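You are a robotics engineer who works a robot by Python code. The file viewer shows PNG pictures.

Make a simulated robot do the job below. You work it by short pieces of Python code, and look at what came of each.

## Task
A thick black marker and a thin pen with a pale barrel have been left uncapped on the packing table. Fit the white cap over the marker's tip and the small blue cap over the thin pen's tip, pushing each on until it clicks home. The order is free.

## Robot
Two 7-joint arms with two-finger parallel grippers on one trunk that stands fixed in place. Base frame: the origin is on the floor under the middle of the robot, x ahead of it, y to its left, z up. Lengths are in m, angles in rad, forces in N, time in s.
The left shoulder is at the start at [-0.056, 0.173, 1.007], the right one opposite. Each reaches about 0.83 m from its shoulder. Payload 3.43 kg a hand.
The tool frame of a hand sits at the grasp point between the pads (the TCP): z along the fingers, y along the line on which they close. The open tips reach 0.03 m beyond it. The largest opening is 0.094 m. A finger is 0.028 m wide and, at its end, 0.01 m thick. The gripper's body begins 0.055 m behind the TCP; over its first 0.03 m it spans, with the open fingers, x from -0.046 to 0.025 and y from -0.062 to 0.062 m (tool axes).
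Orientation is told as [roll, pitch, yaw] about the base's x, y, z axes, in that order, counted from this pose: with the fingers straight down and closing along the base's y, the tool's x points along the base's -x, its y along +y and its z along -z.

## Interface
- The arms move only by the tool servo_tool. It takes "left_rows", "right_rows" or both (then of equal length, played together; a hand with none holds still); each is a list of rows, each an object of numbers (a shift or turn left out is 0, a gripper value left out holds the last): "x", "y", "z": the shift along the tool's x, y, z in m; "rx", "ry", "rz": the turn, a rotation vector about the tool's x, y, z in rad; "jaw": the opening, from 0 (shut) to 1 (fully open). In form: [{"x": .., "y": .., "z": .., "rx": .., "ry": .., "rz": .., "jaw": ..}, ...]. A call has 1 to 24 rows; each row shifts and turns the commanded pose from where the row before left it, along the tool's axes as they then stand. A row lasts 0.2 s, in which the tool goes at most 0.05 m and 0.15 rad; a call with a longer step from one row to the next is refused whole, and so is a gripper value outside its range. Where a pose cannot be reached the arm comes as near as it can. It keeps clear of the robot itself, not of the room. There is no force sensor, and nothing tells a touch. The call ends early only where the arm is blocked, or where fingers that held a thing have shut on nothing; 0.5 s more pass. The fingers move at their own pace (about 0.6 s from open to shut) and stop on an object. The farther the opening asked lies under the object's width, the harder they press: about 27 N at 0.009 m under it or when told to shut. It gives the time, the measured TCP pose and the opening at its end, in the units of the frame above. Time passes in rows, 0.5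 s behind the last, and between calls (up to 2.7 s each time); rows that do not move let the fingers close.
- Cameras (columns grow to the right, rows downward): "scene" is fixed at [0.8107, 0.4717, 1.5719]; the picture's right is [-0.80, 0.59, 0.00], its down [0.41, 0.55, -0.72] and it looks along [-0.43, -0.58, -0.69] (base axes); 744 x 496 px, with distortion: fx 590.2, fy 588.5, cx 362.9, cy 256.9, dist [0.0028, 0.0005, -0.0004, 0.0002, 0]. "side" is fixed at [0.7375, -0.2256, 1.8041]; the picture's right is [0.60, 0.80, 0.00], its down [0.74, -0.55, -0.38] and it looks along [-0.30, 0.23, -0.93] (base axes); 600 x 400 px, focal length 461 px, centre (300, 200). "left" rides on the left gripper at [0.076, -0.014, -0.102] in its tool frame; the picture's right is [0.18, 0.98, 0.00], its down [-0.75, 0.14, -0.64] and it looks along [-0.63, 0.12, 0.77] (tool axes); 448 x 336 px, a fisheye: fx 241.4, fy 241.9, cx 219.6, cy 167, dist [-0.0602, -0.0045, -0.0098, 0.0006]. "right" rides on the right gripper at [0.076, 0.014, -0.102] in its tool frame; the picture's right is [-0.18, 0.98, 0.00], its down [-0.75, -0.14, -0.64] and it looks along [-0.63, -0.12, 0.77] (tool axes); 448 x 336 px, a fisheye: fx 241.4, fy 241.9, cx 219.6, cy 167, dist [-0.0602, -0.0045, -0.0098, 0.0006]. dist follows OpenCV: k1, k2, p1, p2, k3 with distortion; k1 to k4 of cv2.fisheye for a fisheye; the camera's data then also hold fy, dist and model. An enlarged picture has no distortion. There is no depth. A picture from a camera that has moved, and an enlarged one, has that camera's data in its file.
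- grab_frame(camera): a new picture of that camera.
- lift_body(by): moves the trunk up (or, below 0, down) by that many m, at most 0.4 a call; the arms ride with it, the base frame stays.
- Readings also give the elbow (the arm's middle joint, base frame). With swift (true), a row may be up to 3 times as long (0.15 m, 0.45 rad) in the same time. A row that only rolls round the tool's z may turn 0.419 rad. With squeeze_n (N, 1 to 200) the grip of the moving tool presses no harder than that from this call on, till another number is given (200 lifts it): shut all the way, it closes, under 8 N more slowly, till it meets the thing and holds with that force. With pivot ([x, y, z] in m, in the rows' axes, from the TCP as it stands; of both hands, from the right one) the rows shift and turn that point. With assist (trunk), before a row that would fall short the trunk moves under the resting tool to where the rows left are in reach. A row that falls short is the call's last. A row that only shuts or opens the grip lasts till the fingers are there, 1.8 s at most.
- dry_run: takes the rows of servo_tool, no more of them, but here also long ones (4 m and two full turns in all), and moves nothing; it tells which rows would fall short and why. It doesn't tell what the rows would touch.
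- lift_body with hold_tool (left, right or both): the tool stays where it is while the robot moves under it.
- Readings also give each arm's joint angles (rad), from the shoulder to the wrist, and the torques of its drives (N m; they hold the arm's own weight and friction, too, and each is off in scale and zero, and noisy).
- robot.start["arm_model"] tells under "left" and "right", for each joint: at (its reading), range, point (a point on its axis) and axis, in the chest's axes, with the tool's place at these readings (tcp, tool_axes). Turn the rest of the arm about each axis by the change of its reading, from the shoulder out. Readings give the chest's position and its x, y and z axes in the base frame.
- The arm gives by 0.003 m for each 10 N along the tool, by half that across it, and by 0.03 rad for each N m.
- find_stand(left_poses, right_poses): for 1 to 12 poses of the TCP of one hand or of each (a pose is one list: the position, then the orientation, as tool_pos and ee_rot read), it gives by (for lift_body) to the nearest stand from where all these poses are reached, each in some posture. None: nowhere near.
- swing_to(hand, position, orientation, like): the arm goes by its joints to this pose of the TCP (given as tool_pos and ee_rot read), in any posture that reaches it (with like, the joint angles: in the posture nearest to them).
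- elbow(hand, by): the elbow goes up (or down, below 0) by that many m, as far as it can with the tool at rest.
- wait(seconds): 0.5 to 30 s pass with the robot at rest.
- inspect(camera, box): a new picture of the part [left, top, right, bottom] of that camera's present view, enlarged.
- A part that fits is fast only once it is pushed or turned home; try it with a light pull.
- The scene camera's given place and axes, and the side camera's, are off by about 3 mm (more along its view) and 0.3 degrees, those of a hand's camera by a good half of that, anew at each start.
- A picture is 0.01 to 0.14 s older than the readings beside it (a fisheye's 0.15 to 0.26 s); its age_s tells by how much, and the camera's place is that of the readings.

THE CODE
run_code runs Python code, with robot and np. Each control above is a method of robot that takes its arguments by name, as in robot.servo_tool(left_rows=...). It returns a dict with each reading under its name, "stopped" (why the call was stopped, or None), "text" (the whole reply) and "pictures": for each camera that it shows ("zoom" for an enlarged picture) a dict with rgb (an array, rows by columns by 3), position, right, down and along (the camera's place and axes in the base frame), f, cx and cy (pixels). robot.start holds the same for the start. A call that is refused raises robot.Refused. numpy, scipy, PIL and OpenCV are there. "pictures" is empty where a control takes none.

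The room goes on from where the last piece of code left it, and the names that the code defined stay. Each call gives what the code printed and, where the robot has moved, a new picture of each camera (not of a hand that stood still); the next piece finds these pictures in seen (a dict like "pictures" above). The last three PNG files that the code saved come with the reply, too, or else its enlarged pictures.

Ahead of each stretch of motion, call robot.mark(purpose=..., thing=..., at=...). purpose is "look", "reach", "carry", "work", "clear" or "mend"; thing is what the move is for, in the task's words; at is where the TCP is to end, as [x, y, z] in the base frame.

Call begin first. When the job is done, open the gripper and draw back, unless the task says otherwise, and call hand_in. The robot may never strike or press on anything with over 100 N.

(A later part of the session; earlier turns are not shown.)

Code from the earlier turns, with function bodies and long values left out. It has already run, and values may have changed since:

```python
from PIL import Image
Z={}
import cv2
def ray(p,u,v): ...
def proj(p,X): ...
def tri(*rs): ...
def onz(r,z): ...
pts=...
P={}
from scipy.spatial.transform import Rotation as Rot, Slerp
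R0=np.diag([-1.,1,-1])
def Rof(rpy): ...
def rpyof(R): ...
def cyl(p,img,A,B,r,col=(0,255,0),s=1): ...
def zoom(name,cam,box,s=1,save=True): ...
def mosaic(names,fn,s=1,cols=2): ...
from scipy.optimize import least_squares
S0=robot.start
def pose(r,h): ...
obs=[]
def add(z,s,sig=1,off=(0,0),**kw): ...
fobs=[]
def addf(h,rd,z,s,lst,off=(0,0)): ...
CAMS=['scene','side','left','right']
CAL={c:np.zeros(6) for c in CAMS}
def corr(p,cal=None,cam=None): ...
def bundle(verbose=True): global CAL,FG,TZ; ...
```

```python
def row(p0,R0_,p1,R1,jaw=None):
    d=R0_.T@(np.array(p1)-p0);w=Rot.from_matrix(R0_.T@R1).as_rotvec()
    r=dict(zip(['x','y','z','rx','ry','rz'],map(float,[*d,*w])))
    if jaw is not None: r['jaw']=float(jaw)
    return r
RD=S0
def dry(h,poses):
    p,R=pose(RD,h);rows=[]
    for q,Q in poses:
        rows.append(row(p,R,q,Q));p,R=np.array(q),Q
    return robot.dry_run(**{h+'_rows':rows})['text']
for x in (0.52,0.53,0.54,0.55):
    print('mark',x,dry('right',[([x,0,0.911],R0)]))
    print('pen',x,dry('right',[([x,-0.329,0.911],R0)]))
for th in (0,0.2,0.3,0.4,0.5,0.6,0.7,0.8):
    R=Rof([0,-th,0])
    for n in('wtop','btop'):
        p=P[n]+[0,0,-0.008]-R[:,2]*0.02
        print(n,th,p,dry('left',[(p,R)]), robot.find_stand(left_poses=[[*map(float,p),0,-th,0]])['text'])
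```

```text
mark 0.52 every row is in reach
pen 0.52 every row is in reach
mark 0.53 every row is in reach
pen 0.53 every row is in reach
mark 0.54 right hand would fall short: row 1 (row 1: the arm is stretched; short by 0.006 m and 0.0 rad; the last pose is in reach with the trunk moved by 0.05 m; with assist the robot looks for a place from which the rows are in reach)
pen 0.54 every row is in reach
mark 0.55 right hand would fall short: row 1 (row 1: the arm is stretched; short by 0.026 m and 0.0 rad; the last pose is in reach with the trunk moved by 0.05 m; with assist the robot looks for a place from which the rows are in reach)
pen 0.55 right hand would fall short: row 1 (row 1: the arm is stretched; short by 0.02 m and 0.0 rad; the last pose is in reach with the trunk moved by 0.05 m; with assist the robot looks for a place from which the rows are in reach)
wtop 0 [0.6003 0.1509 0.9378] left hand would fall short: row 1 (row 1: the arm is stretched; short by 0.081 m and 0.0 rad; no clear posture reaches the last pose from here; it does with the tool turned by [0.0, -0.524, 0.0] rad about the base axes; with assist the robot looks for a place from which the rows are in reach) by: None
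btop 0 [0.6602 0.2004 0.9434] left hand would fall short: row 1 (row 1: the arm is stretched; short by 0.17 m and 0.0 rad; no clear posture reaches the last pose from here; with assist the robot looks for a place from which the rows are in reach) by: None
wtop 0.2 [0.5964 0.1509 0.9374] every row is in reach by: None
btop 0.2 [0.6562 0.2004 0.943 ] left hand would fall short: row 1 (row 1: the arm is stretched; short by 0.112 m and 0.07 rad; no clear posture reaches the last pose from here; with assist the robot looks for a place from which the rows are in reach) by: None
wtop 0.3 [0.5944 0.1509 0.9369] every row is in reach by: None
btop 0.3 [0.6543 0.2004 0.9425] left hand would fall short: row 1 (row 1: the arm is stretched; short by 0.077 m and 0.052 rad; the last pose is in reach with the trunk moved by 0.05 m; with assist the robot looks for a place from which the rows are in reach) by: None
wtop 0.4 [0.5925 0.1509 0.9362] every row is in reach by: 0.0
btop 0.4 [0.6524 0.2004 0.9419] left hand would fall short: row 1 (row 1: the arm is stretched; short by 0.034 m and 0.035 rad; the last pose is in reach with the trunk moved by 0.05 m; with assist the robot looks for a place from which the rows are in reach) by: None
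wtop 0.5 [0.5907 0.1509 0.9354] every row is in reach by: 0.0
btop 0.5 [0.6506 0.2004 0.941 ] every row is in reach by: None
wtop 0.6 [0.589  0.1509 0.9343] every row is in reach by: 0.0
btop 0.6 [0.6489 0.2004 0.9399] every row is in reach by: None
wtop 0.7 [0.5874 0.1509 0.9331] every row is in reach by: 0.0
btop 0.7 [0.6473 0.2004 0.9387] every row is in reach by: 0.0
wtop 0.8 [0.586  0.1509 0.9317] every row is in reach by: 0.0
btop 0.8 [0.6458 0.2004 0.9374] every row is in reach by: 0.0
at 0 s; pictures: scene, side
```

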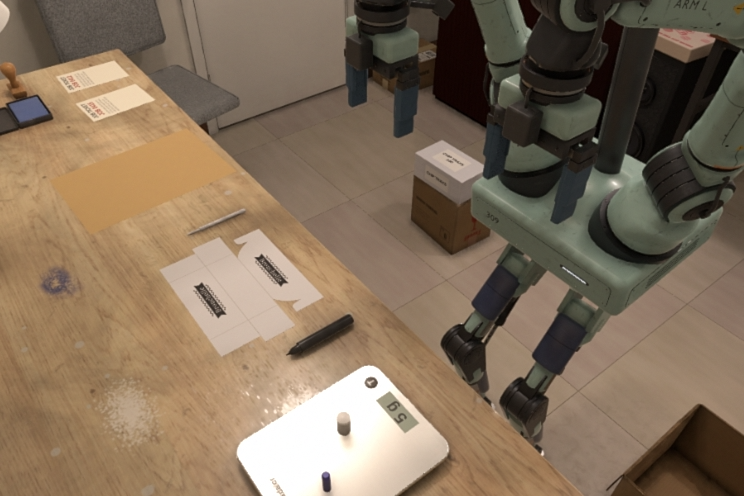

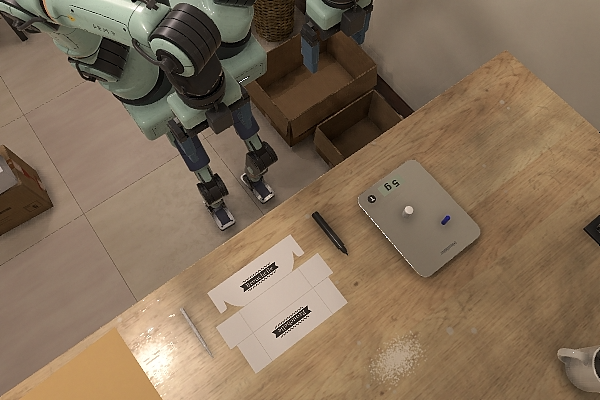

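```python
for x in (0.56,0.57,0.58,0.59,0.60):
    print('mark',x,dry('right',[([x,0,0.911],R0)]))
def Rx(a): return Rot.from_rotvec([a,0,0]).as_matrix()
def Ry(a): return Rot.from_rotvec([0,a,0]).as_matrix()
def Rz(a): return Rot.from_rotvec([0,0,a]).as_matrix()
AM=S0['arm_model']
def fk(h,q,rd):
    m=AM[h];R=np.eye(3);t=np.zeros(3);pts_=[];axs=[]
    for i in range(7):
        a=np.array(m['axis'][i]);a/=np.linalg.norm(a);c=np.array(m['point'][i])
        pts_.append(R@c+t);axs.append(R@a)
        Q=Rot.from_rotvec(a*(q[i]-m['at'][i])).as_matrix()
        t=R@(c-Q@c)+t;R=R@Q
    C=np.array(rd['chest axes']).T;c0=np.array(rd['chest position'])
    return c0+C@(R@m['tcp']+t),C@R@np.array(m['tool_axes']).T,[c0+C@p for p in pts_],[C@a for a in axs]
def jac(h,q,rd):
    p,R,ps,ax=fk(h,q,rd)
    return np.array([[*np.cross(a,p-c),*a] for a,c in zip(ax,ps)]).T
def ik(h,q,p1,R1,rd,n=30):
    q=np.array(q,float);p0,Ra,_,_=fk(h,q,rd)
    sl=Slerp([0,1],Rot.from_matrix([Ra,R1]));rg=np.array(AM[h]['range'])
    for s in list(np.linspace(0,1,n))+[1]*5:
        pt=p0+(np.array(p1)-p0)*s;Rt=sl(s).as_matrix()
        for _ in range(3):
            p,R,_,_=fk(h,q,rd);e=np.r_[pt-p,Rot.from_matrix(Rt@R.T).as_rotvec()]
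            J=jac(h,q,rd);q=np.clip(q+J.T@np.linalg.solve(J@J.T+1e-4*np.eye(6),e),rg[:,0],rg[:,1])
    return q,np.linalg.norm(e),fk(h,q,rd)[2][3],fk(h,q,rd)[2][5]
print(fk('left',S0['left_joint angles'],S0)[:2])
ql=ik('left',S0['left_joint angles'],[0.594,0.151,0.937],Rof([0,-0.3,0]),S0);print(ql)
qr=ik('right',S0['right_joint angles'],[0.52,0,0.911],R0,S0);print(qr)
for el in (0,0.3,0.6):
  for th in (0.2,0.5):
    J=np.array([0.47,0.0,1.02])
    RR=Rx(el)@Rz(np.pi/2)@R0; a=-RR[:,0]
    RL=Rx(el-np.pi/2)@Rof([0,-th,0])
    pr=J-a*0.05-RR[:,2]*0.025;pl=J+a*0.02-RL[:,2]*0.02
    print(el,th,'R',ik('right',qr[0],pr,RR,S0),dry('right',[([0.52,0,0.911],R0),(pr,RR)]))
    print(el,th,'L',ik('left',ql[0],pl,RL,S0),dry('left',[([0.594,0.151,0.937],Rof([0,-0.3,0])),(pl,RL)]))
```

```text
mark 0.56 right hand would fall short: row 1 (row 1: the arm is stretched; short by 0.045 m and 0.0 rad; the last pose is in reach with the trunk moved by 0.05 m; with assist the robot looks for a place from which the rows are in reach)
mark 0.57 right hand would fall short: row 1 (row 1: the arm is stretched; short by 0.062 m and 0.0 rad; the last pose is in reach with the trunk moved by 0.05 m; with assist the robot looks for a place from which the rows are in reach)
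mark 0.58 right hand would fall short: row 1 (row 1: the arm is stretched; short by 0.078 m and 0.0 rad; no clear posture reaches the last pose from here; it does with the tool turned by [0.367, -0.367, 0.0] rad about the base axes; with assist the robot looks for a place from which the rows are in reach)
mark 0.59 right hand would fall short: row 1 (row 1: the arm is stretched; short by 0.096 m and 0.0 rad; no clear posture reaches the last pose from here; it does with the tool turned by [0.0, -0.524, 0.0] rad about the base axes; with assist the robot looks for a place from which the rows are in reach)
mark 0.6 right hand would fall short: row 1 (row 1: the arm is stretched; short by 0.111 m and 0.0 rad; no clear posture reaches the last pose from here; with assist the robot looks for a place from which the rows are in reach)
(array([0.3318, 0.1493, 1.1751]), array([[-1.0001, -0.0004,  0.0008],
       [-0.0005,  1.    , -0.0003],
       [-0.0008, -0.0003, -1.0001]]))
(array([-0.1663,  0.8969, -0.0115,  0.7511, -0.419 ,  1.1192,  0.1942]), np.float64(3.115514543148763e-16), array([0.2368, 0.1913, 1.1465]), array([0.5335, 0.1511, 1.1329]))
(array([-0.4254,  1.0723, -0.1228,  0.6406, -0.2709,  1.4279,  0.3809]), np.float64(1.3904833830196503e-16), array([ 0.2385, -0.1025,  1.1245]), array([ 0.52 , -0.   ,  1.116]))
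0 0.2 R (array([-0.368 ,  0.7135,  0.1363,  0.8745, -0.4637,  1.589 , -1.1238]), np.float64(5.073002934954774e-16), array([ 0.1954, -0.164 ,  1.2128]), array([ 0.47, -0.05,  1.25])) every row is in reach
0 0.2 L (array([ 0.6824,  0.827 ,  0.9543,  1.5859,  0.807 ,  0.8501, -0.5378]), np.float64(5.871352897417206e-16), array([0.1753, 0.3714, 1.1208]), array([0.4253, 0.2405, 1.0199])) every row is in reach
0 0.5 R (array([-0.368 ,  0.7135,  0.1363,  0.8745, -0.4637,  1.589 , -1.1238]), np.float64(5.073002934954774e-16), array([ 0.1954, -0.164 ,  1.2128]), array([ 0.47, -0.05,  1.25])) every row is in reach
0 0.5 L (array([ 0.9345,  1.0096,  1.3601,  1.8929,  0.8621,  0.2611, -0.7301]), np.float64(5.768865094559891e-16), array([0.1466, 0.4205, 1.066 ]), array([0.3622, 0.2175, 1.0198])) every row is in reach
0.3 0.2 R (array([-0.1448,  0.6235,  0.2939,  1.0538, -0.2676,  1.3814, -1.2016]), np.float64(7.35184664894695e-16), array([ 0.188 , -0.2169,  1.2171]), array([ 0.47  , -0.1157,  1.225 ])) every row is in reach
0.3 0.2 L (array([ 0.5241,  0.6109,  0.7714,  1.557 ,  0.6684,  0.8338, -0.3391]), np.float64(4.690816949889565e-16), array([0.1616, 0.3362, 1.1855]), array([0.4254, 0.2298, 1.091 ])) every row is in reach
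0.3 0.5 R (array([-0.1448,  0.6235,  0.2939,  1.0538, -0.2676,  1.3814, -1.2016]), np.float64(7.35184664894695e-16), array([ 0.188 , -0.2169,  1.2171]), array([ 0.47  , -0.1157,  1.225 ])) every row is in reach
0.3 0.5 L (array([ 0.8173,  0.6437,  1.1674,  1.8674,  0.7952,  0.3041, -0.5291]), np.float64(5.780104972961335e-16), array([0.1329, 0.3788, 1.1738]), array([0.3622, 0.2078, 1.0841])) every row is in reach
0.6 0.2 R (array([ 0.1033,  0.6105,  0.4752,  1.1876, -0.0572,  1.2131, -1.349 ]), np.float64(6.096134613423736e-16), array([ 0.1855, -0.2624,  1.2051]), array([ 0.47  , -0.1711,  1.1816])) every row is in reach
0.6 0.2 L (array([ 0.27  ,  0.4778,  0.5431,  1.4904,  0.4251,  0.8517, -0.0774]), np.float64(2.693689857590872e-16), array([0.1505, 0.2947, 1.2268]), array([0.4254, 0.1986, 1.1557])) every row is in reach
0.6 0.5 R (array([ 0.1033,  0.6105,  0.4752,  1.1876, -0.0572,  1.2131, -1.349 ]), np.float64(6.096134613423736e-16), array([ 0.1855, -0.2624,  1.2051]), array([ 0.47  , -0.1711,  1.1816])) every row is in reach
0.6 0.5 L (array([ 0.4699,  0.3662,  0.7752,  1.8094,  0.5715,  0.3714, -0.2174]), np.float64(3.042234007380401e-16), array([0.1144, 0.3125, 1.2465]), array([0.3622, 0.1796, 1.1427])) every row is in reach
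at 0 s; pictures: scene, side
```

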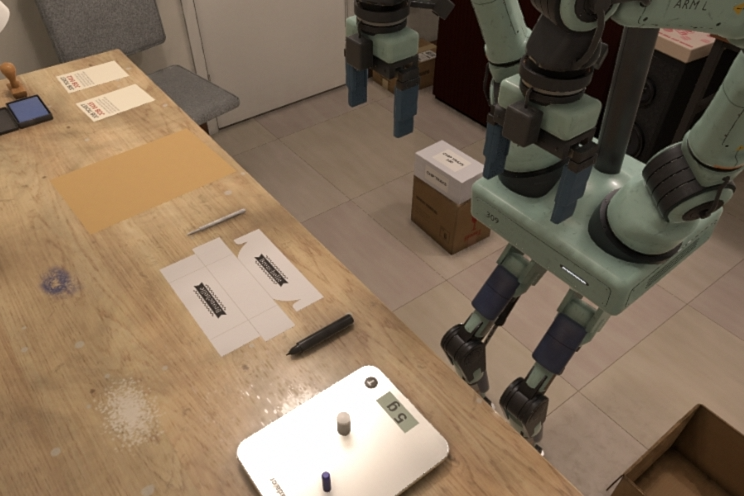

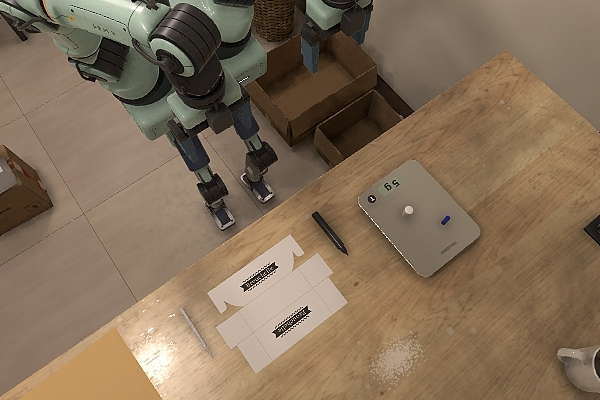

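```python
robot.mark(purpose='reach',thing='the thick black marker and the white cap',at=[0.535,0.0,0.912])
RD=robot.lift_body(by=0.05);print(RD['text'])
THW=0.25
RLW=Rof([0,-THW,0]); gW=P['wtop']+[0,0,-0.009]-RLW[:,2]*0.021
gM=np.array([0.533,0.0006,TZ+0.0025+0.030])
pl,Rl=pose(RD,'left');pr,Rr=pose(RD,'right')
a=gW+[0,0,0.035];b=gM+[0,0,0.03]
print(robot.dry_run(left_rows=[row(pl,Rl,a,RLW,0.45),row(a,RLW,gW,RLW)],right_rows=[row(pr,Rr,b,R0,0.45),row(b,R0,gM,R0)])['text'])
print(ik('left',RD['left_joint angles'],a,RLW,RD),ik('right',RD['right_joint angles'],b,R0,RD))
```

```text
clock: 1.4
left_tool_pos: [0.3285, 0.1486, 1.2238]
left_ee_rot: [-0.001, -0.001, 0.001]
left_opening: 0.094
left_joint angles: [-0.354, 0.093, 0.108, 1.452, -0.356, 1.686, 0.426]
left_joint torques: [-2.36, -4.35, 2.44, -6.11, -0.1, 0.14, -0.01]
left_elbow: [0.0588, 0.2569, 1.3594]
right_tool_pos: [0.3449, -0.1069, 1.2135]
right_ee_rot: [-0.002, 0.0, -0.002]
right_opening: 0.0937
right_joint angles: [-0.508, 0.188, 0.01, 1.412, -0.342, 1.651, 0.496]
right_joint torques: [-3.83, -6.95, 3.14, -5.84, -0.19, -0.02, 0.01]
right_elbow: [0.0848, -0.2335, 1.3613]
trunk travel left (down, up): [-0.334, 0.002]
chest position: [-0.053, -0.0004, 1.0632]
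chest axes: [[0.9976, 0.0, -0.0696], [0.0, 1.0, -0.0001], [0.0696, 0.0001, 0.9976]]
every row is in reach
(array([-0.1216,  0.8614,  0.0137,  0.9984, -0.4489,  1.0343,  0.2558]), np.float64(1.6222246335689185e-16), array([0.2548, 0.2049, 1.2254]), array([0.5445, 0.1509, 1.1708])) (array([-0.3704,  1.0416, -0.0248,  0.9012, -0.3463,  1.2742,  0.4597]), np.float64(2.2056776245644735e-16), array([ 0.2639, -0.1192,  1.2021]), array([0.533 , 0.0006, 1.1471]))
at 1 s; pictures: scene, right, left, side
```

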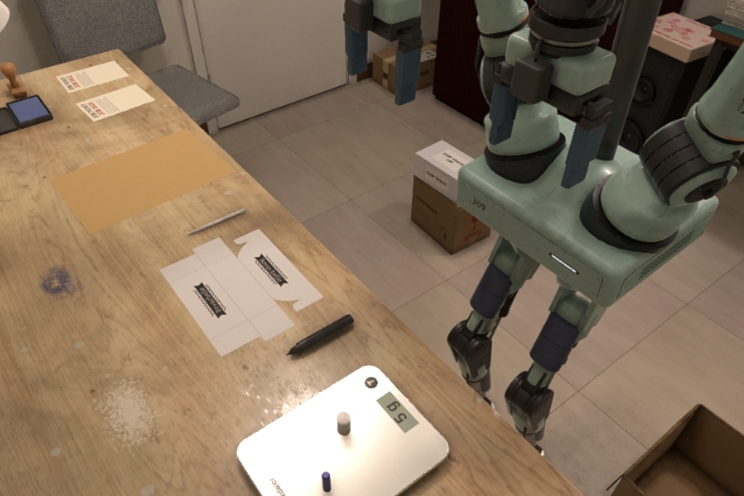

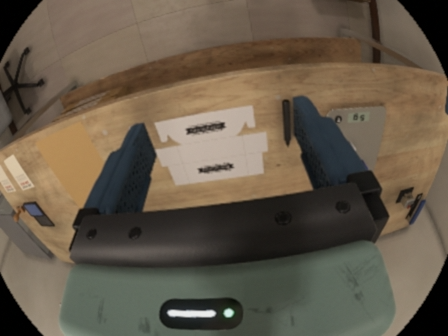

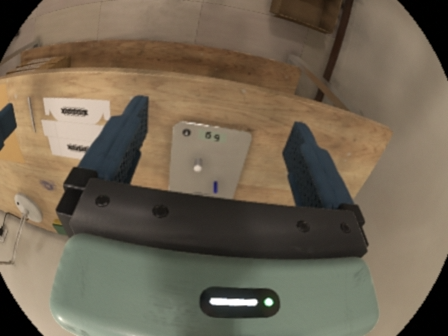

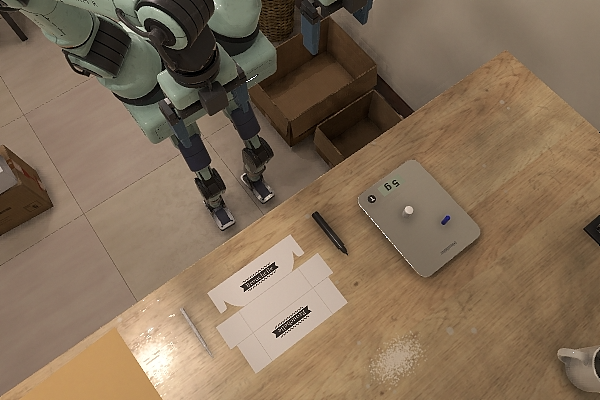

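```python
from math import comb
CMD={h:pose(RD,h) for h in('left','right')}
JAW={'left':1.0,'right':1.0}
def ease(t): return 0.3*t+0.7*(3*t*t-2*t**3)
def seg(start,p1,R1,n,via=(),jaw=None,rot=(0,1)):
    """n poses on a Bezier curve; jaw: (from,to) or value"""
    p0,Ra=start;C=[np.array(p0)]+[np.array(v,float) for v in via]+[np.array(p1,float)];m=len(C)-1
    sl=Slerp([0,1],Rot.from_matrix([Ra,R1]));out=[]
    ss=np.linspace(0,1,200);B=np.array([sum(comb(m,i)*s**i*(1-s)**(m-i)*C[i] for i in range(m+1)) for s in ss])
    L=np.r_[0,np.cumsum(np.linalg.norm(np.diff(B,axis=0),axis=1)+1e-12)];L/=L[-1]
    for k in range(1,n+1):
        t=k/n;s=ease(t);p=np.array([np.interp(s,L,B[:,i]) for i in range(3)])
        sr=min(1,ease(np.clip((t-rot[0])/(rot[1]-rot[0]),0,1)))
        j=None if jaw is None else (jaw[0]+(jaw[1]-jaw[0])*t if isinstance(jaw,tuple) else jaw)
        out.append((p,sl(sr).as_matrix(),j))
    return out
def torows(h,path):
    p,R=CMD[h];rows=[]
    for q,Q,j in path: rows.append(row(p,R,q,Q,j));p,R=q,Q
    return rows
def show(r):
    for h in('left','right'):
        p,R=pose(r,h)
        print(h,p,r[h+'_ee_rot'],'open',r[h+'_opening'],'err mm',(p-CMD[h][0])*1000,'rad',Rot.from_matrix(R@CMD[h][1].T).as_rotvec())
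        print('   q',r[h+'_joint angles'],'tau',r[h+'_joint torques'])
    print('clock',r['clock'],'stopped',r['stopped'],'chest',r['chest position'])
HIST=[]
def play(left=None,right=None,dryonly=False,**kw):
    global RD
    a={h+'_rows':torows(h,pa) for h,pa in(('left',left),('right',right)) if pa}
    mx=max(np.linalg.norm([r['x'],r['y'],r['z']]) for v in a.values() for r in v);mr=max(np.linalg.norm([r['rx'],r['ry'],r['rz']]) for v in a.values() for r in v)
    t=robot.dry_run(**a)['text']
    if dryonly or 'every row' not in t:
        print('DRY',t,mx,mr)
        if not dryonly: raise RuntimeError(t)
        return
    RD=robot.servo_tool(**a,**kw);HIST.append({k:v for k,v in RD.items() if k!='pictures'})
    for h,pa in(('left',left),('right',right)):
        if pa: CMD[h]=(pa[-1][0],pa[-1][1])
    show(RD)
    if RD['stopped']: print(RD['text'])
    return RD
def zat(name,cam,X,half=None,s=1,save=False):
    f=robot.grab_frame(camera=cam)['pictures'][cam]
    u,v=proj(corr(f,cam=cam),X)
    w,h={'scene':(62,41.5),'side':(50,33.3)}.get(cam,(37,37))
    if half: h=h*half/w;w=half
    H,W=f['rgb'].shape[:2]
    u=np.clip(u,w,W-w);v=np.clip(v,h,H-h)
    p=zoom(name,cam,[u-w,v-h,u+w,v+h],s,save);p['rd']=RD
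    return p
def overlay(name,cyls=(),points=(),s=2,fingers=True):
    p=corr(Z[name]);im=cv2.resize(Z[name]['rgb'],None,fx=s,fy=s,interpolation=cv2.INTER_CUBIC)
    im=(255*(im/255.)**0.7).astype(np.uint8)
    for A,B,r in cyls: cyl(p,im,A,B,r,s=s)
    pp=list(points)
    if fingers:
        rd=Z[name]['rd']
        for h in('left','right'):
            t,R=pose(rd,h)
            pp+=[t+R@[sx*FG[0],sy*(rd[h+'_opening']/2+FG[2]),FG[1]] for sx in(-1,1) for sy in(-1,1)]
    for X in pp:
        if (X-p['position'])@p['along']>0.01:
            q=proj(p,X)*s;cv2.drawMarker(im,(int(round(q[0])),int(round(q[1]))),(255,0,0),cv2.MARKER_CROSS,9,1)
    return im
def sheet(ims,fn,cols=2):
    ims=[Image.fromarray(i) for i in ims];w=max(i.width for i in ims);h=max(i.height for i in ims)
    M=Image.new('RGB',(w*min(cols,len(ims)),h*((len(ims)+cols-1)//cols)))
    for k,i in enumerate(ims): M.paste(i,((k%cols)*w,(k//cols)*h))
    M.save(fn)
robot.mark(purpose='reach',thing='the thick black marker (right hand) and the white cap (left hand)',at=[float(v) for v in gM])
a=gW+[0,0,0.032];b=gM+[0,0,0.025]
play(left=seg(CMD['left'],a,RLW,12,via=[a+[-0.04,0,0.12]],jaw=(1,0.45)),right=seg(CMD['right'],b,R0,12,via=[b+[-0.04,-0.01,0.12]],jaw=(1,0.45)))
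zat('l1','left',P['wtop'],60);zat('r1','right',[0.535,0,0.895],75);zat('sc1','scene',P['wtop']);zat('si1','side',P['wtop']);zat('sc1m','scene',[0.54,0,0.9]);zat('si1m','side',[0.54,0,0.9])
cy=[(P['wtop'],[*P['wtop'][:2],0.897],0.0084),(P['mback'],P['mshoulder'],0.0078)]
sheet([overlay(n,cy,[P['mtip'],P['btop']]) for n in('l1','r1')],'a.png')
sheet([overlay(n,cy,[P['mtip'],P['btop']],s=1) for n in('sc1','si1','sc1m','si1m')],'b.png')
```

```text
left [0.5966 0.1492 0.9699] [0.003, -0.25, 0.001] open 0.0419 err mm [ 1.4702 -1.6528  0.7478] rad [0.0029 0.     0.0017]
   q [-0.129, 0.864, 0.003, 0.995, -0.445, 1.037, 0.257] tau [-4.47, -12.13, 1.89, -6.19, -0.1, -0.33, 0.05]
right [0.5351 0.0019 0.934 ] [0.001, 0.004, 0.001] open 0.0421 err mm [ 2.1     1.3    -3.0368] rad [0.001 0.004 0.001]
   q [-0.368, 1.059, -0.026, 0.887, -0.344, 1.272, 0.457] tau [-7.33, -17.33, 2.53, -5.62, -0.13, -0.18, 0.11]
clock 4.3 stopped None chest [-0.0513, -0.0008, 1.0621]
at 4 s; pictures: scene, right, left, side, a.png, b.png
```

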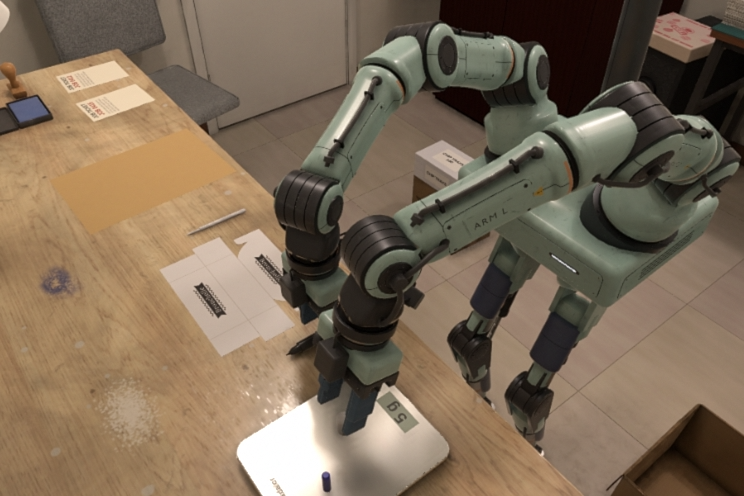

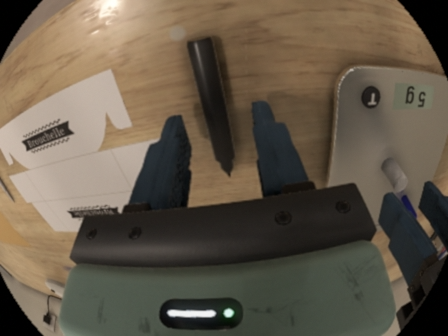

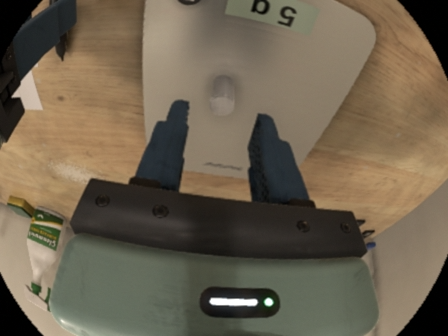

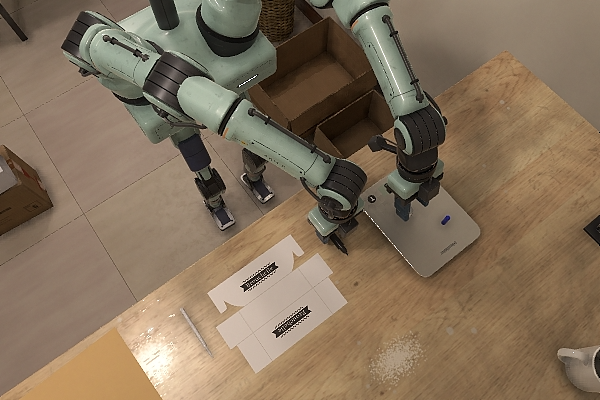

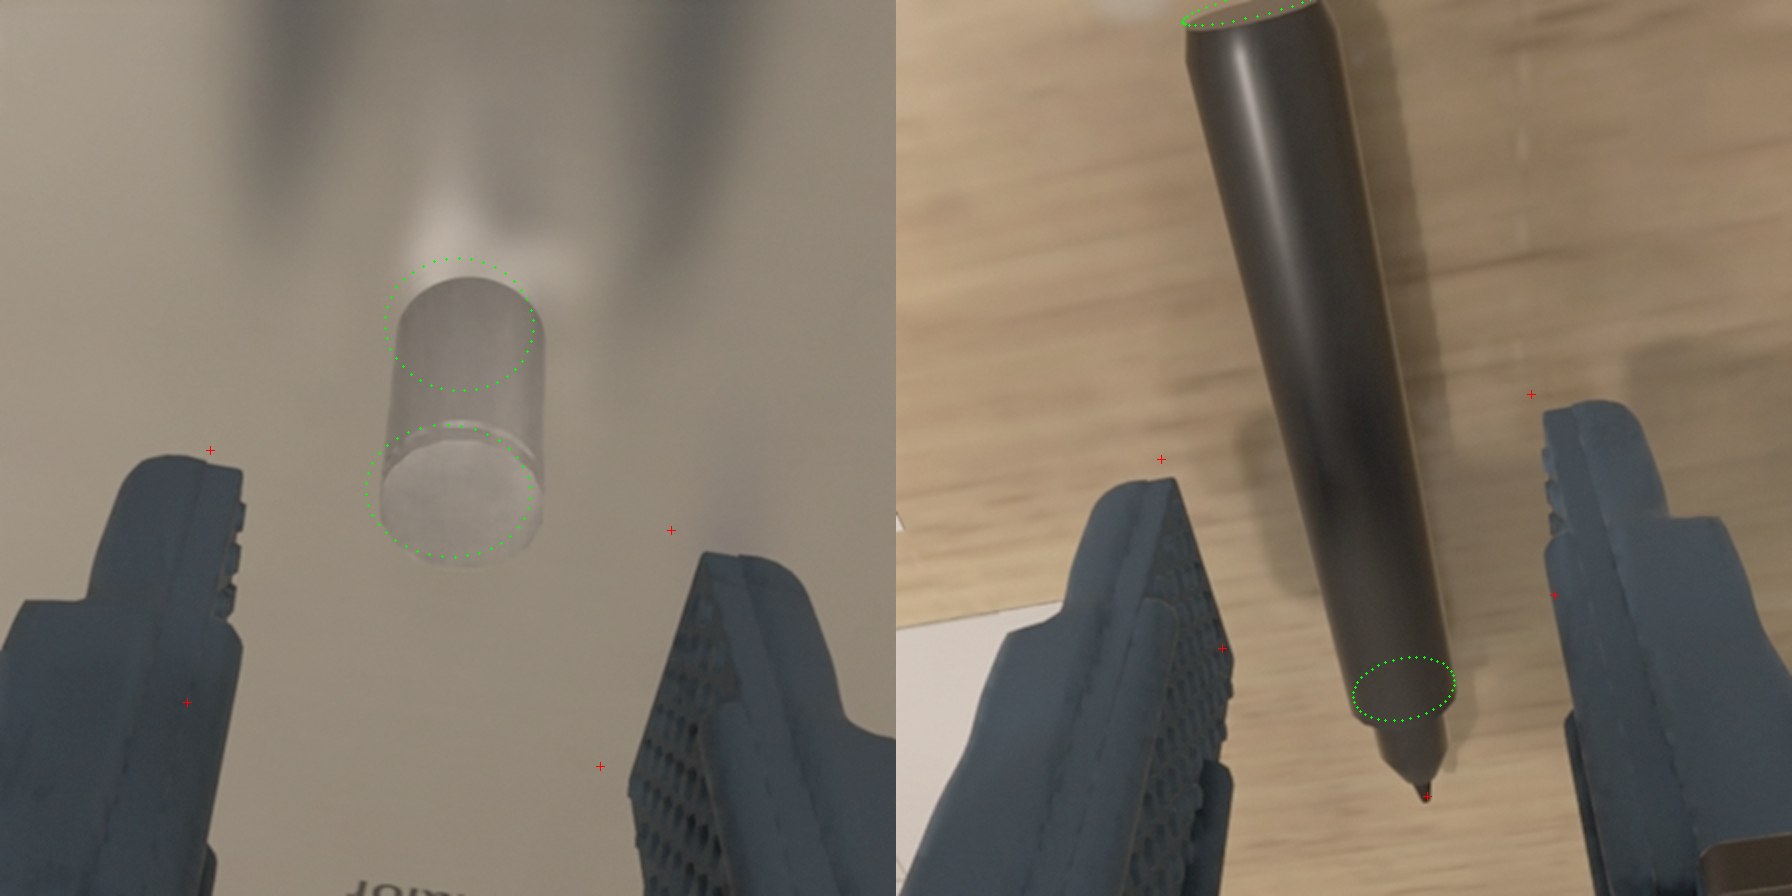

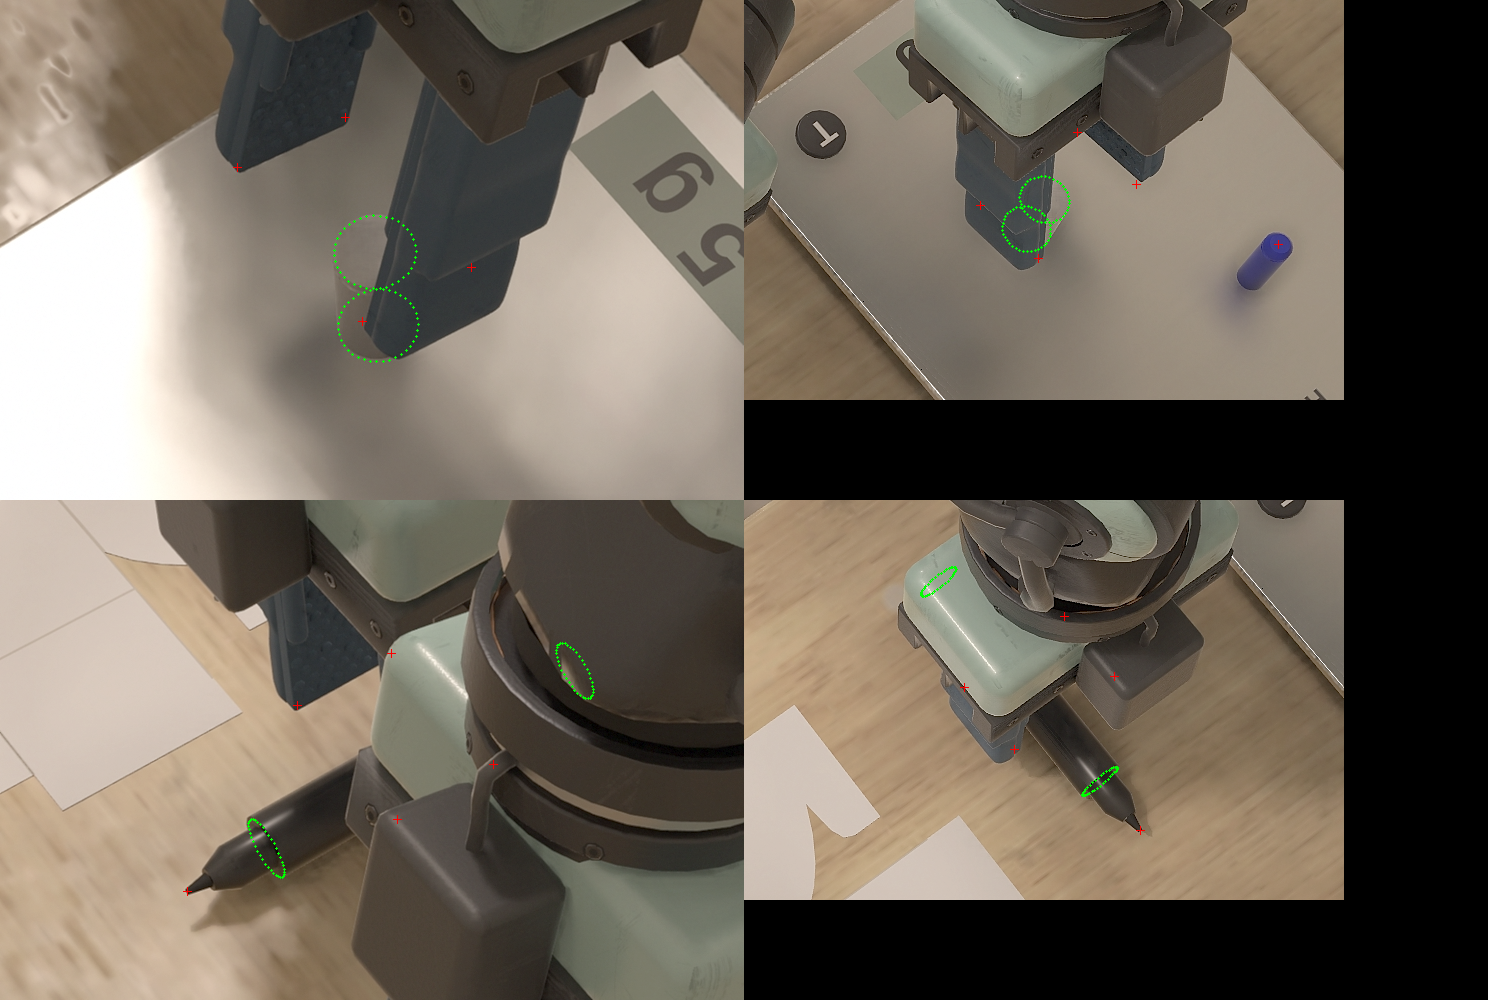

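```python
def camintool(p,rd,h):
    t,R=pose(rd,h);M=np.array([p['right'],p['down'],p['along']]).T
    return R.T@(p['position']-t),(R.T@M).T.ravel()
for h in('left','right'):
    print(h,camintool(S0['pictures'][h],S0,h), 'fk-read',fk(h,S0[h+'_joint angles'],S0)[0]-pose(S0,h)[0])
    for p in (RD['pictures'].get(h),seen[h],Z[h[0]+'1'],robot.grab_frame(camera=h)['pictures'][h]):
        if p: print(h,camintool(p,RD,h),p['position'])
    print('fk-read',fk(h,RD[h+'_joint angles'],RD)[0]-pose(RD,h)[0])
r=robot.grab_frame(camera='left');print(r['text'])
```

```text
left (array([ 0.0771, -0.0166, -0.1022]), array([ 0.1862,  0.9825, -0.0016, -0.7538,  0.1419, -0.6416, -0.6301,  0.1207,  0.767 ])) fk-read [-0.     -0.0009  0.0006]
left (array([ 0.0761, -0.0128, -0.1028]), array([ 0.1817,  0.9834, -0.0006, -0.7546,  0.1391, -0.6414, -0.6306,  0.117 ,  0.7673])) [0.4975 0.136  1.0506]
left (array([ 0.0761, -0.0128, -0.1028]), array([ 0.1817,  0.9834, -0.0006, -0.7546,  0.1391, -0.6414, -0.6306,  0.117 ,  0.7673])) [0.4975 0.136  1.0506]
left (array([ 0.0761, -0.0128, -0.1028]), array([ 0.1817,  0.9834, -0.0006, -0.7546,  0.1391, -0.6414, -0.6306,  0.117 ,  0.7673])) [0.4975 0.136  1.0506]
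fk-read [0.0001 0.0008 0.0003]
right (array([ 0.0764,  0.0148, -0.1019]), array([-0.1821,  0.9833, -0.0001, -0.7534, -0.1395, -0.6426, -0.6318, -0.1169,  0.7662])) fk-read [-0.0001 -0.0004  0.0002]
right (array([ 0.0743,  0.0161, -0.1028]), array([-0.1839,  0.9829, -0.0001, -0.7535, -0.141 , -0.6422, -0.6313, -0.1181,  0.7666])) [0.4612 0.0178 1.0371]
right (array([ 0.0743,  0.0161, -0.1028]), array([-0.1839,  0.9829, -0.0001, -0.7535, -0.141 , -0.6422, -0.6313, -0.1181,  0.7666])) [0.4612 0.0178 1.0371]
right (array([ 0.0743,  0.0161, -0.1028]), array([-0.1839,  0.9829, -0.0001, -0.7535, -0.141 , -0.6422, -0.6313, -0.1181,  0.7666])) [0.4612 0.0178 1.0371]
fk-read [ 0.001  -0.0002  0.0001]
taken
at 4 s; pictures: none, as the robot has not moved
```

```python
S1=RD
for k in Z: Z[k].setdefault('rd',S0)
_zoom=zoom
def zoom(name,cam,box,s=1,save=True):
    p=_zoom(name,cam,box,s,save);p['rd']=RD;return p
zoom('r1c','right',[60,55,170,165],save=False);zoom('r1d','right',[350,65,440,215],save=False);zoom('l1d','left',[205,0,330,125],save=False);zoom('r1p','right',[0,110,90,230],save=False)
mosaic(['r1c','r1d'],'a.png',2);mosaic(['l1d','r1p'],'b.png',2)
```

```text
at 4 s; pictures: a.png, b.png
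```

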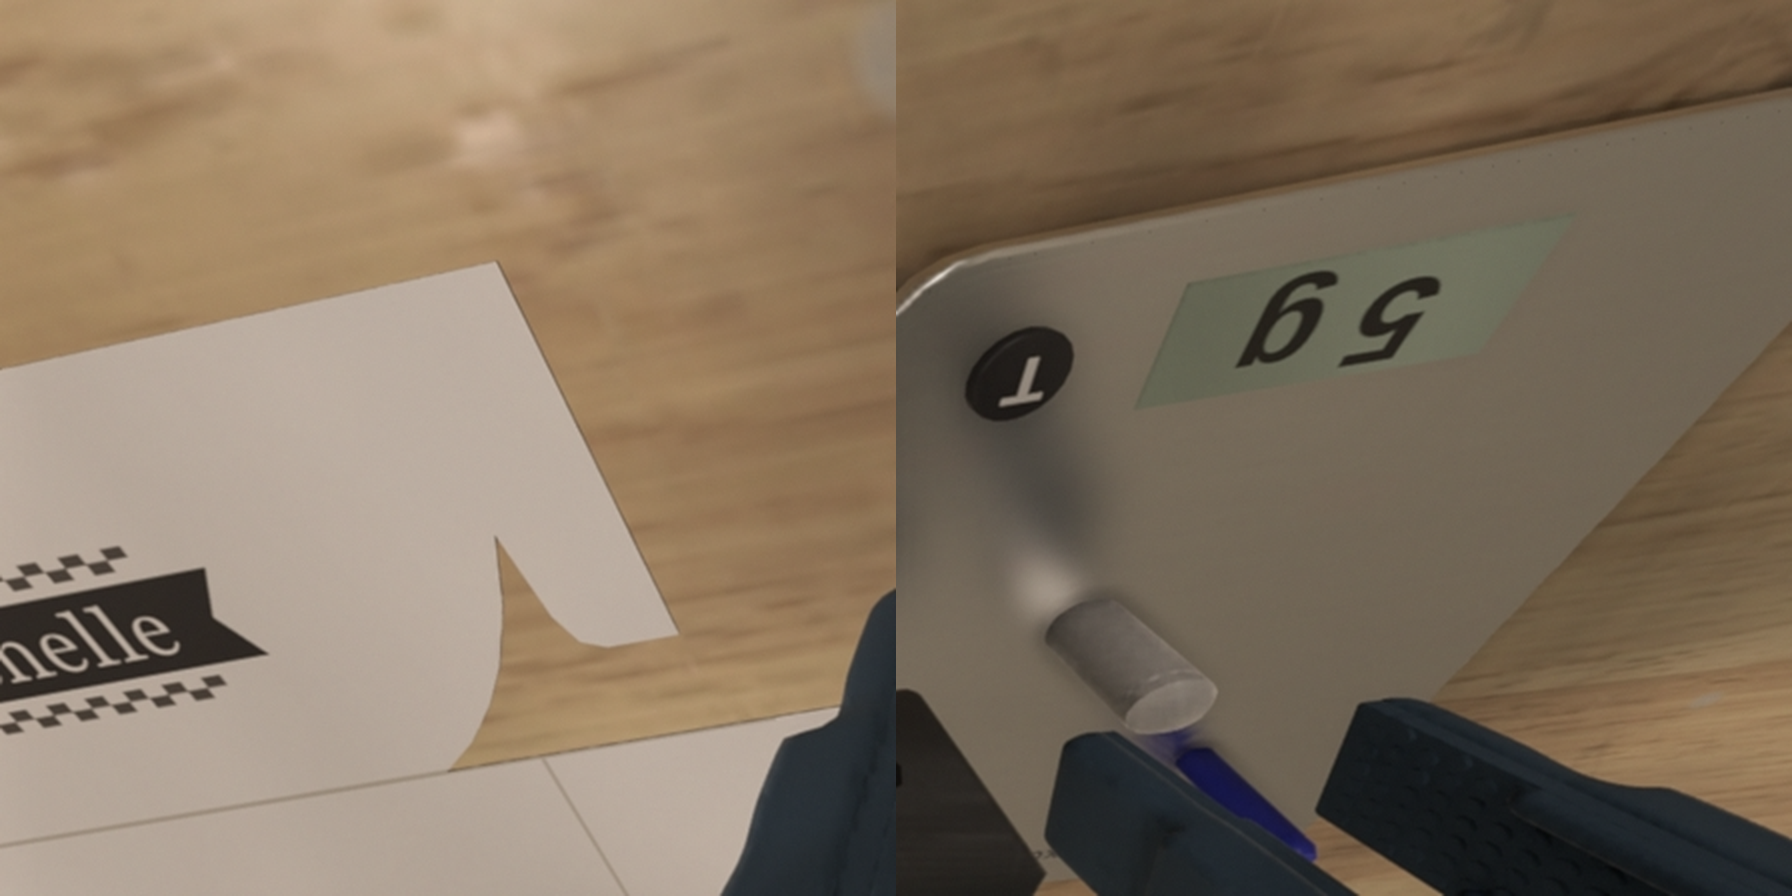

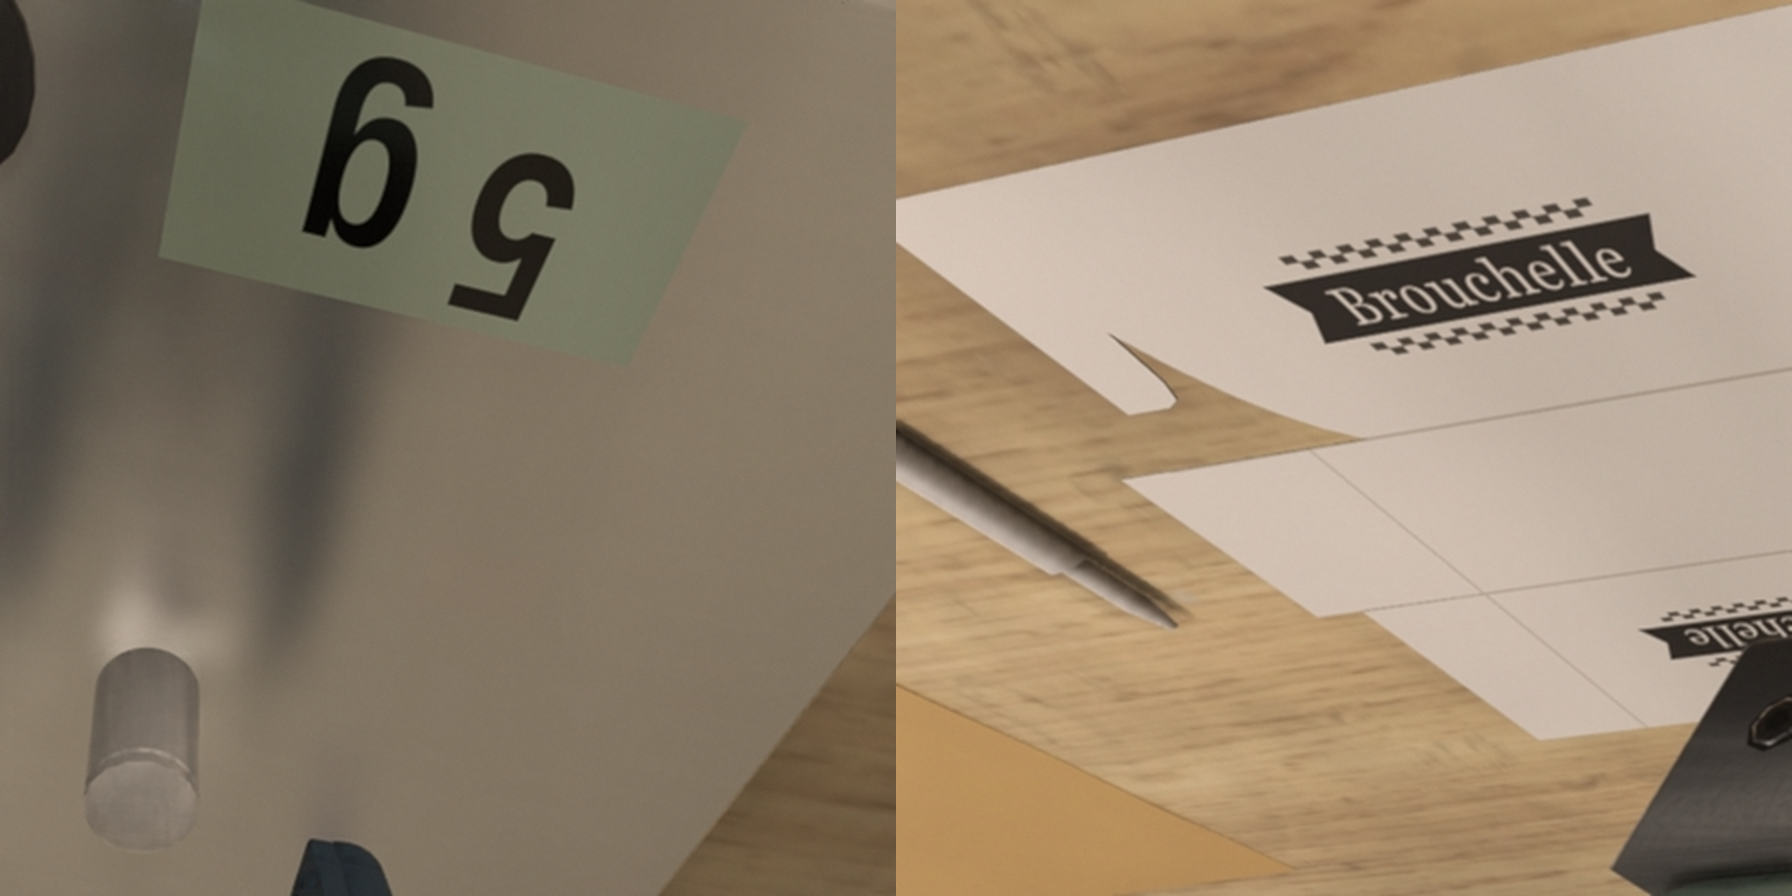

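```python
add('r1c',2,card2=(497,261),card3=(680,634))
add('r1d',2,off=(896,0),d1=(1187,283),d2=(1134,409),d3=(1481,352),d4=(1580,212),wtop=(1171,705))
add('l1d',2,d2=(158,256),d3=(628,367),d4=(748,123),wtop=(141,806))
add('r1p',2,off=(896,0),card6=(1128,415),card4=(1121,480),card5=(1317,617),ptip=(1176,625))
add('l1',2,wtop=(462,506));add('r1',2,off=(896,0),mtip=(1426,799))
addf('left',S1,'l1',2,[(1,-1,243,469),(1,1,704,551),(-1,1,627,790)])
addf('right',S1,'r1',2,[(1,-1,1174,477),(-1,-1,1235,660),(1,1,1543,411)],(896,0))
addf('left',S1,'r1d',2,[(1,1,1360,702),(-1,1,1315,809)],(896,0))
addf('left',S1,'sc1',1,[(-1,-1,240,173),(1,-1,347,122),(-1,1,364,328)])
addf('right',S1,'sc1m',1,[(-1,-1,296,711)],(0,500))
addf('left',S1,'si1',1,[(-1,1,1142,182)],(744,0))
def orth(M):
    u,_,v=np.linalg.svd(M);return u@v
MOUNT={'left':(np.array([0.076,-0.014,-0.102]),orth(np.array([[0.184,0.983,0],[-0.754,0.141,-0.642],[-0.631,0.118,0.767]]).T)),
       'right':(np.array([0.076,0.014,-0.102]),orth(np.array([[-0.184,0.983,0],[-0.754,-0.141,-0.642],[-0.631,-0.118,0.767]]).T))}
DEL={}
def tpose(rd,h,dl=None):
    d=(DEL if dl is None else dl).get((rd['clock'],h),np.zeros(6));p,R=pose(rd,h)
    return p+d[:3],Rot.from_rotvec(d[3:]).as_matrix()@R
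def corr(p,cal=None,cam=None,dl=None):
    cam=cam or p['cam'];c=(cal or CAL)[cam]
    if cam in MOUNT:
        t,R=tpose(p.get('rd',RD),cam,dl);o=t+R@MOUNT[cam][0];M=R@MOUNT[cam][1]
    else:
        o=np.array(p['position']);M=orth(np.array([p['right'],p['down'],p['along']]).T)
    q=dict(p);q['position']=o+M@c[:3]
    q['right'],q['down'],q['along']=(M@Rot.from_rotvec(c[3:]).as_matrix()).T
    return q
def bundle(verbose=True,pts_=True):
    global CAL,FG,TZ,DEL
    names=sorted({o[0] for o in obs});zs={o[1] for o in obs}|{o[4] for o in fobs}
    st=[(c,h) for c in sorted({Z[z]['rd']['clock'] for z in zs}) for h in('left','right')]
    for n in names:
        if n not in P: P[n]=tri(*[ray(corr(Z[o[1]]),o[2],o[3]) for o in obs if o[0]==n])[0]
    x0=np.concatenate([*[CAL[c] for c in CAMS],[*FG,TZ],*[P[n] for n in names],*[DEL.get(s,np.zeros(6)) for s in st]]);k0=28+3*len(names)
    def res(x,pr=False):
        cal={c:x[6*i:6*i+6] for i,c in enumerate(CAMS)};dl={s:x[k0+6*i:k0+6*i+6] for i,s in enumerate(st)}
        w,t,dy,tz=x[24:28];PP={n:x[28+3*i:31+3*i] for i,n in enumerate(names)}
        C={z:corr(Z[z],cal,dl=dl) for z in zs};r=[];TP={}
        for n,z,u,v,s in obs:
            e=proj(C[z],PP[n])-[u,v];r+=list(e/s)
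            if pr and np.abs(e).max()>2: print(n,z,e)
        for h,rd,sx,sy,z,u,v in fobs:
            k=(rd['clock'],h)
            if k not in TP: TP[k]=tpose(rd,h,dl)
            p,R=TP[k];X=p+R@[sx*w,sy*(rd[h+'_opening']/2+dy),t]
            e=proj(C[z],X)-[u,v];r+=list(e/1.5)
            if pr and np.abs(e).max()>2: print(h,sx,sy,z,e)
        for c in CAMS:
            k=1 if c in('scene','side') else 0.6
            r+=list(cal[c][:3]/(np.array([.003,.003,.005])*k))+list(cal[c][3:]/(0.005*k))
        for s in st: r+=list(dl[s][:3]/0.0007)+list(dl[s][3:]/0.002)
        r+=[(w-0.014)/0.001,(t-0.03)/0.0005,dy/0.001]
        r+=[(PP[n][2]-tz)/0.0002 for n in names if n.startswith('card')]
        return np.array(r)
    s=least_squares(res,x0,x_scale=0.001,loss='soft_l1',f_scale=2,max_nfev=25)
    x=s.x;res(x,verbose)
    sd=np.sqrt(np.diag(np.linalg.inv(s.jac.T@s.jac)))
    CAL={c:x[6*i:6*i+6] for i,c in enumerate(CAMS)};FG=x[24:27];TZ=x[27];DEL={s_:x[k0+6*i:k0+6*i+6] for i,s_ in enumerate(st)}
    for c in CAMS: print(c,CAL[c])
    for k in DEL: print(k,DEL[k])
    print('finger,table',x[24:28],sd[24:28],'cost',s.cost)
    for i,n in enumerate(names):
        P[n]=x[28+3*i:31+3*i]
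        if pts_: print(n,P[n],sd[28+3*i:31+3*i])
import time; t0=time.time(); bundle(); print(time.time()-t0)
```

```text
mback si_mark [0.8429 2.0697]
d3 l_cap [-2.7759 -0.9031]
d3 si_disp [ 0.9244 -2.8925]
right -1 1 r_f2 [-0.8819 -8.5482]
left -1 1 l1 [ 0.2381 -3.6127]
scene [ 0.0001  0.0049  0.0012 -0.0013  0.0042  0.0054]
side [-0.001   0.0002 -0.     -0.0005 -0.0033  0.0005]
left [-0.0007  0.0015 -0.004   0.0012 -0.0001 -0.0018]
right [ 0.0001 -0.0002 -0.0002  0.0007 -0.0021  0.0006]
(0.0, 'left') [-0.0002 -0.0009 -0.      0.0004 -0.      0.0008]
(0.0, 'right') [-0.0001 -0.0003 -0.0002 -0.0003  0.0007  0.0004]
(4.3, 'left') [-0.0004  0.0006 -0.0001  0.0007  0.0008 -0.001 ]
(4.3, 'right') [ 0.0007  0.0005  0.0005  0.0009 -0.0006 -0.002 ]
finger,table [0.0137 0.03   0.0009 0.8796] [0.0001 0.0005 0.0001 0.0008] cost 44.56570786560524
btop [0.6593 0.1993 0.9312] [0.0006 0.0006 0.0008]
card1 [ 0.5508 -0.0451  0.8796] [0.0005 0.0005 0.0008]
card2 [ 0.4842 -0.067   0.8796] [0.0005 0.0005 0.0008]
card3 [ 0.5344 -0.0672  0.8796] [0.0005 0.0005 0.0008]
card4 [ 0.5504 -0.2951  0.8796] [0.0007 0.0009 0.0008]
card5 [ 0.602  -0.2948  0.8797] [0.0007 0.0008 0.0008]
card6 [ 0.5343 -0.2729  0.8797] [0.0007 0.0008 0.0008]
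d1 [0.5177 0.1398 0.8976] [0.0005 0.0005 0.0007]
d2 [0.5415 0.1398 0.8975] [0.0005 0.0005 0.0007]
d3 [0.5415 0.1997 0.8976] [0.0005 0.0005 0.0007]
d4 [0.5177 0.1995 0.8976] [0.0005 0.0005 0.0007]
mback [ 0.4797 -0.0005  0.8876] [0.0009 0.0009 0.0016]
mshoulder [ 0.5713 -0.0003  0.887 ] [0.0008 0.0009 0.0015]
mtip [ 0.5932 -0.0002  0.8877] [0.0005 0.0005 0.0008]
pback [ 0.4793 -0.3291  0.8839] [0.001  0.0014 0.0016]
psh [ 0.5693 -0.3302  0.8835] [0.0009 0.0013 0.0016]
ptip [ 0.5957 -0.3303  0.8825] [0.0007 0.0009 0.0009]
wtop [0.5995 0.1498 0.9257] [0.0005 0.0005 0.0007]
2.0882160663604736
at 4 s; pictures: none, as the robot has not moved
```

```python
for h in CMD: CMD[h]=tpose(RD,h)
gW=P['wtop']+[0,0,-0.009]-RLW[:,2]*0.021
gM=np.array([0.5355,-0.0003,TZ+0.0025+0.030]); RM=Rz(0.002)@R0
robot.mark(purpose='reach',thing='the thick black marker (right hand) and the white cap (left hand)',at=[float(v) for v in gM])
play(left=seg(CMD['left'],gW,RLW,5,jaw=(0.45,0.30)),right=seg(CMD['right'],gM,RM,5,jaw=(0.45,0.30)))
el=pose(RD,'left')[0]-gW;er=pose(RD,'right')[0]-gM
if abs(el[1])<0.002 and abs(el[2])<0.003 and abs(er[2])<0.002:
    play(left=[(gW,RLW,0)],right=[(gM,RM,0)],squeeze_n=27)
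zat('l2','left',P['wtop']-[0,0,0.01],45);zat('r2','right',[0.52,0,0.89],75);zat('sc2','scene',P['wtop']);zat('r2b','right',P['wtop'])
cy=[(P['wtop'],[*P['wtop'][:2],0.8972],0.0084),(P['mback'],P['mshoulder'],0.0078)]
sheet([overlay(n,cy,[P['mtip'],P['btop']]) for n in('l2','r2')],'a.png')
sheet([overlay(n,cy,[P['mtip'],P['btop']],s=1.2) for n in('sc2','r2b')],'b.png')
```

```text
left [0.5955 0.1505 0.9367] [-0.009, -0.251, 0.002] open 0.0277 err mm [ 1.2186  0.7098 -0.3946] rad [-0.0087 -0.001  -0.0002]
   q [-0.106, 0.887, 0.0, 1.054, -0.445, 0.946, 0.267] tau [-4.33, -11.8, 2.26, -6.62, -0.01, -0.17, -0.01]
right [ 0.5364 -0.0018  0.9138] [-0.002, -0.002, 0.003] open 0.0278 err mm [ 0.9    -1.5     1.6632] rad [-0.002 -0.002  0.001]
   q [-0.356, 1.068, -0.033, 0.932, -0.351, 1.211, 0.461] tau [-7.13, -16.88, 2.7, -5.84, -0.08, -0.08, 0.07]
clock 6.1 stopped None chest [-0.0512, -0.0008, 1.0621]
left [0.5953 0.1503 0.9364] [-0.002, -0.255, -0.001] open 0.0161 err mm [ 1.0186  0.5098 -0.6946] rad [-0.0019 -0.005  -0.0015]
   q [-0.112, 0.883, -0.007, 1.063, -0.452, 0.937, 0.272] tau [-4.7, -12.44, 1.9, -6.13, -0.13, -0.29, 0.06]
right [ 0.5363 -0.0019  0.9138] [-0.002, -0.002, 0.003] open 0.0156 err mm [ 0.8    -1.6     1.6632] rad [-0.002 -0.002  0.001]
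   q [-0.356, 1.068, -0.033, 0.932, -0.351, 1.211, 0.461] tau [-7.16, -16.75, 2.66, -5.76, -0.09, -0.08, 0.06]
clock 6.7 stopped None chest [-0.0513, -0.0008, 1.0621]
at 7 s; pictures: scene, right, left, side, a.png, b.png
```

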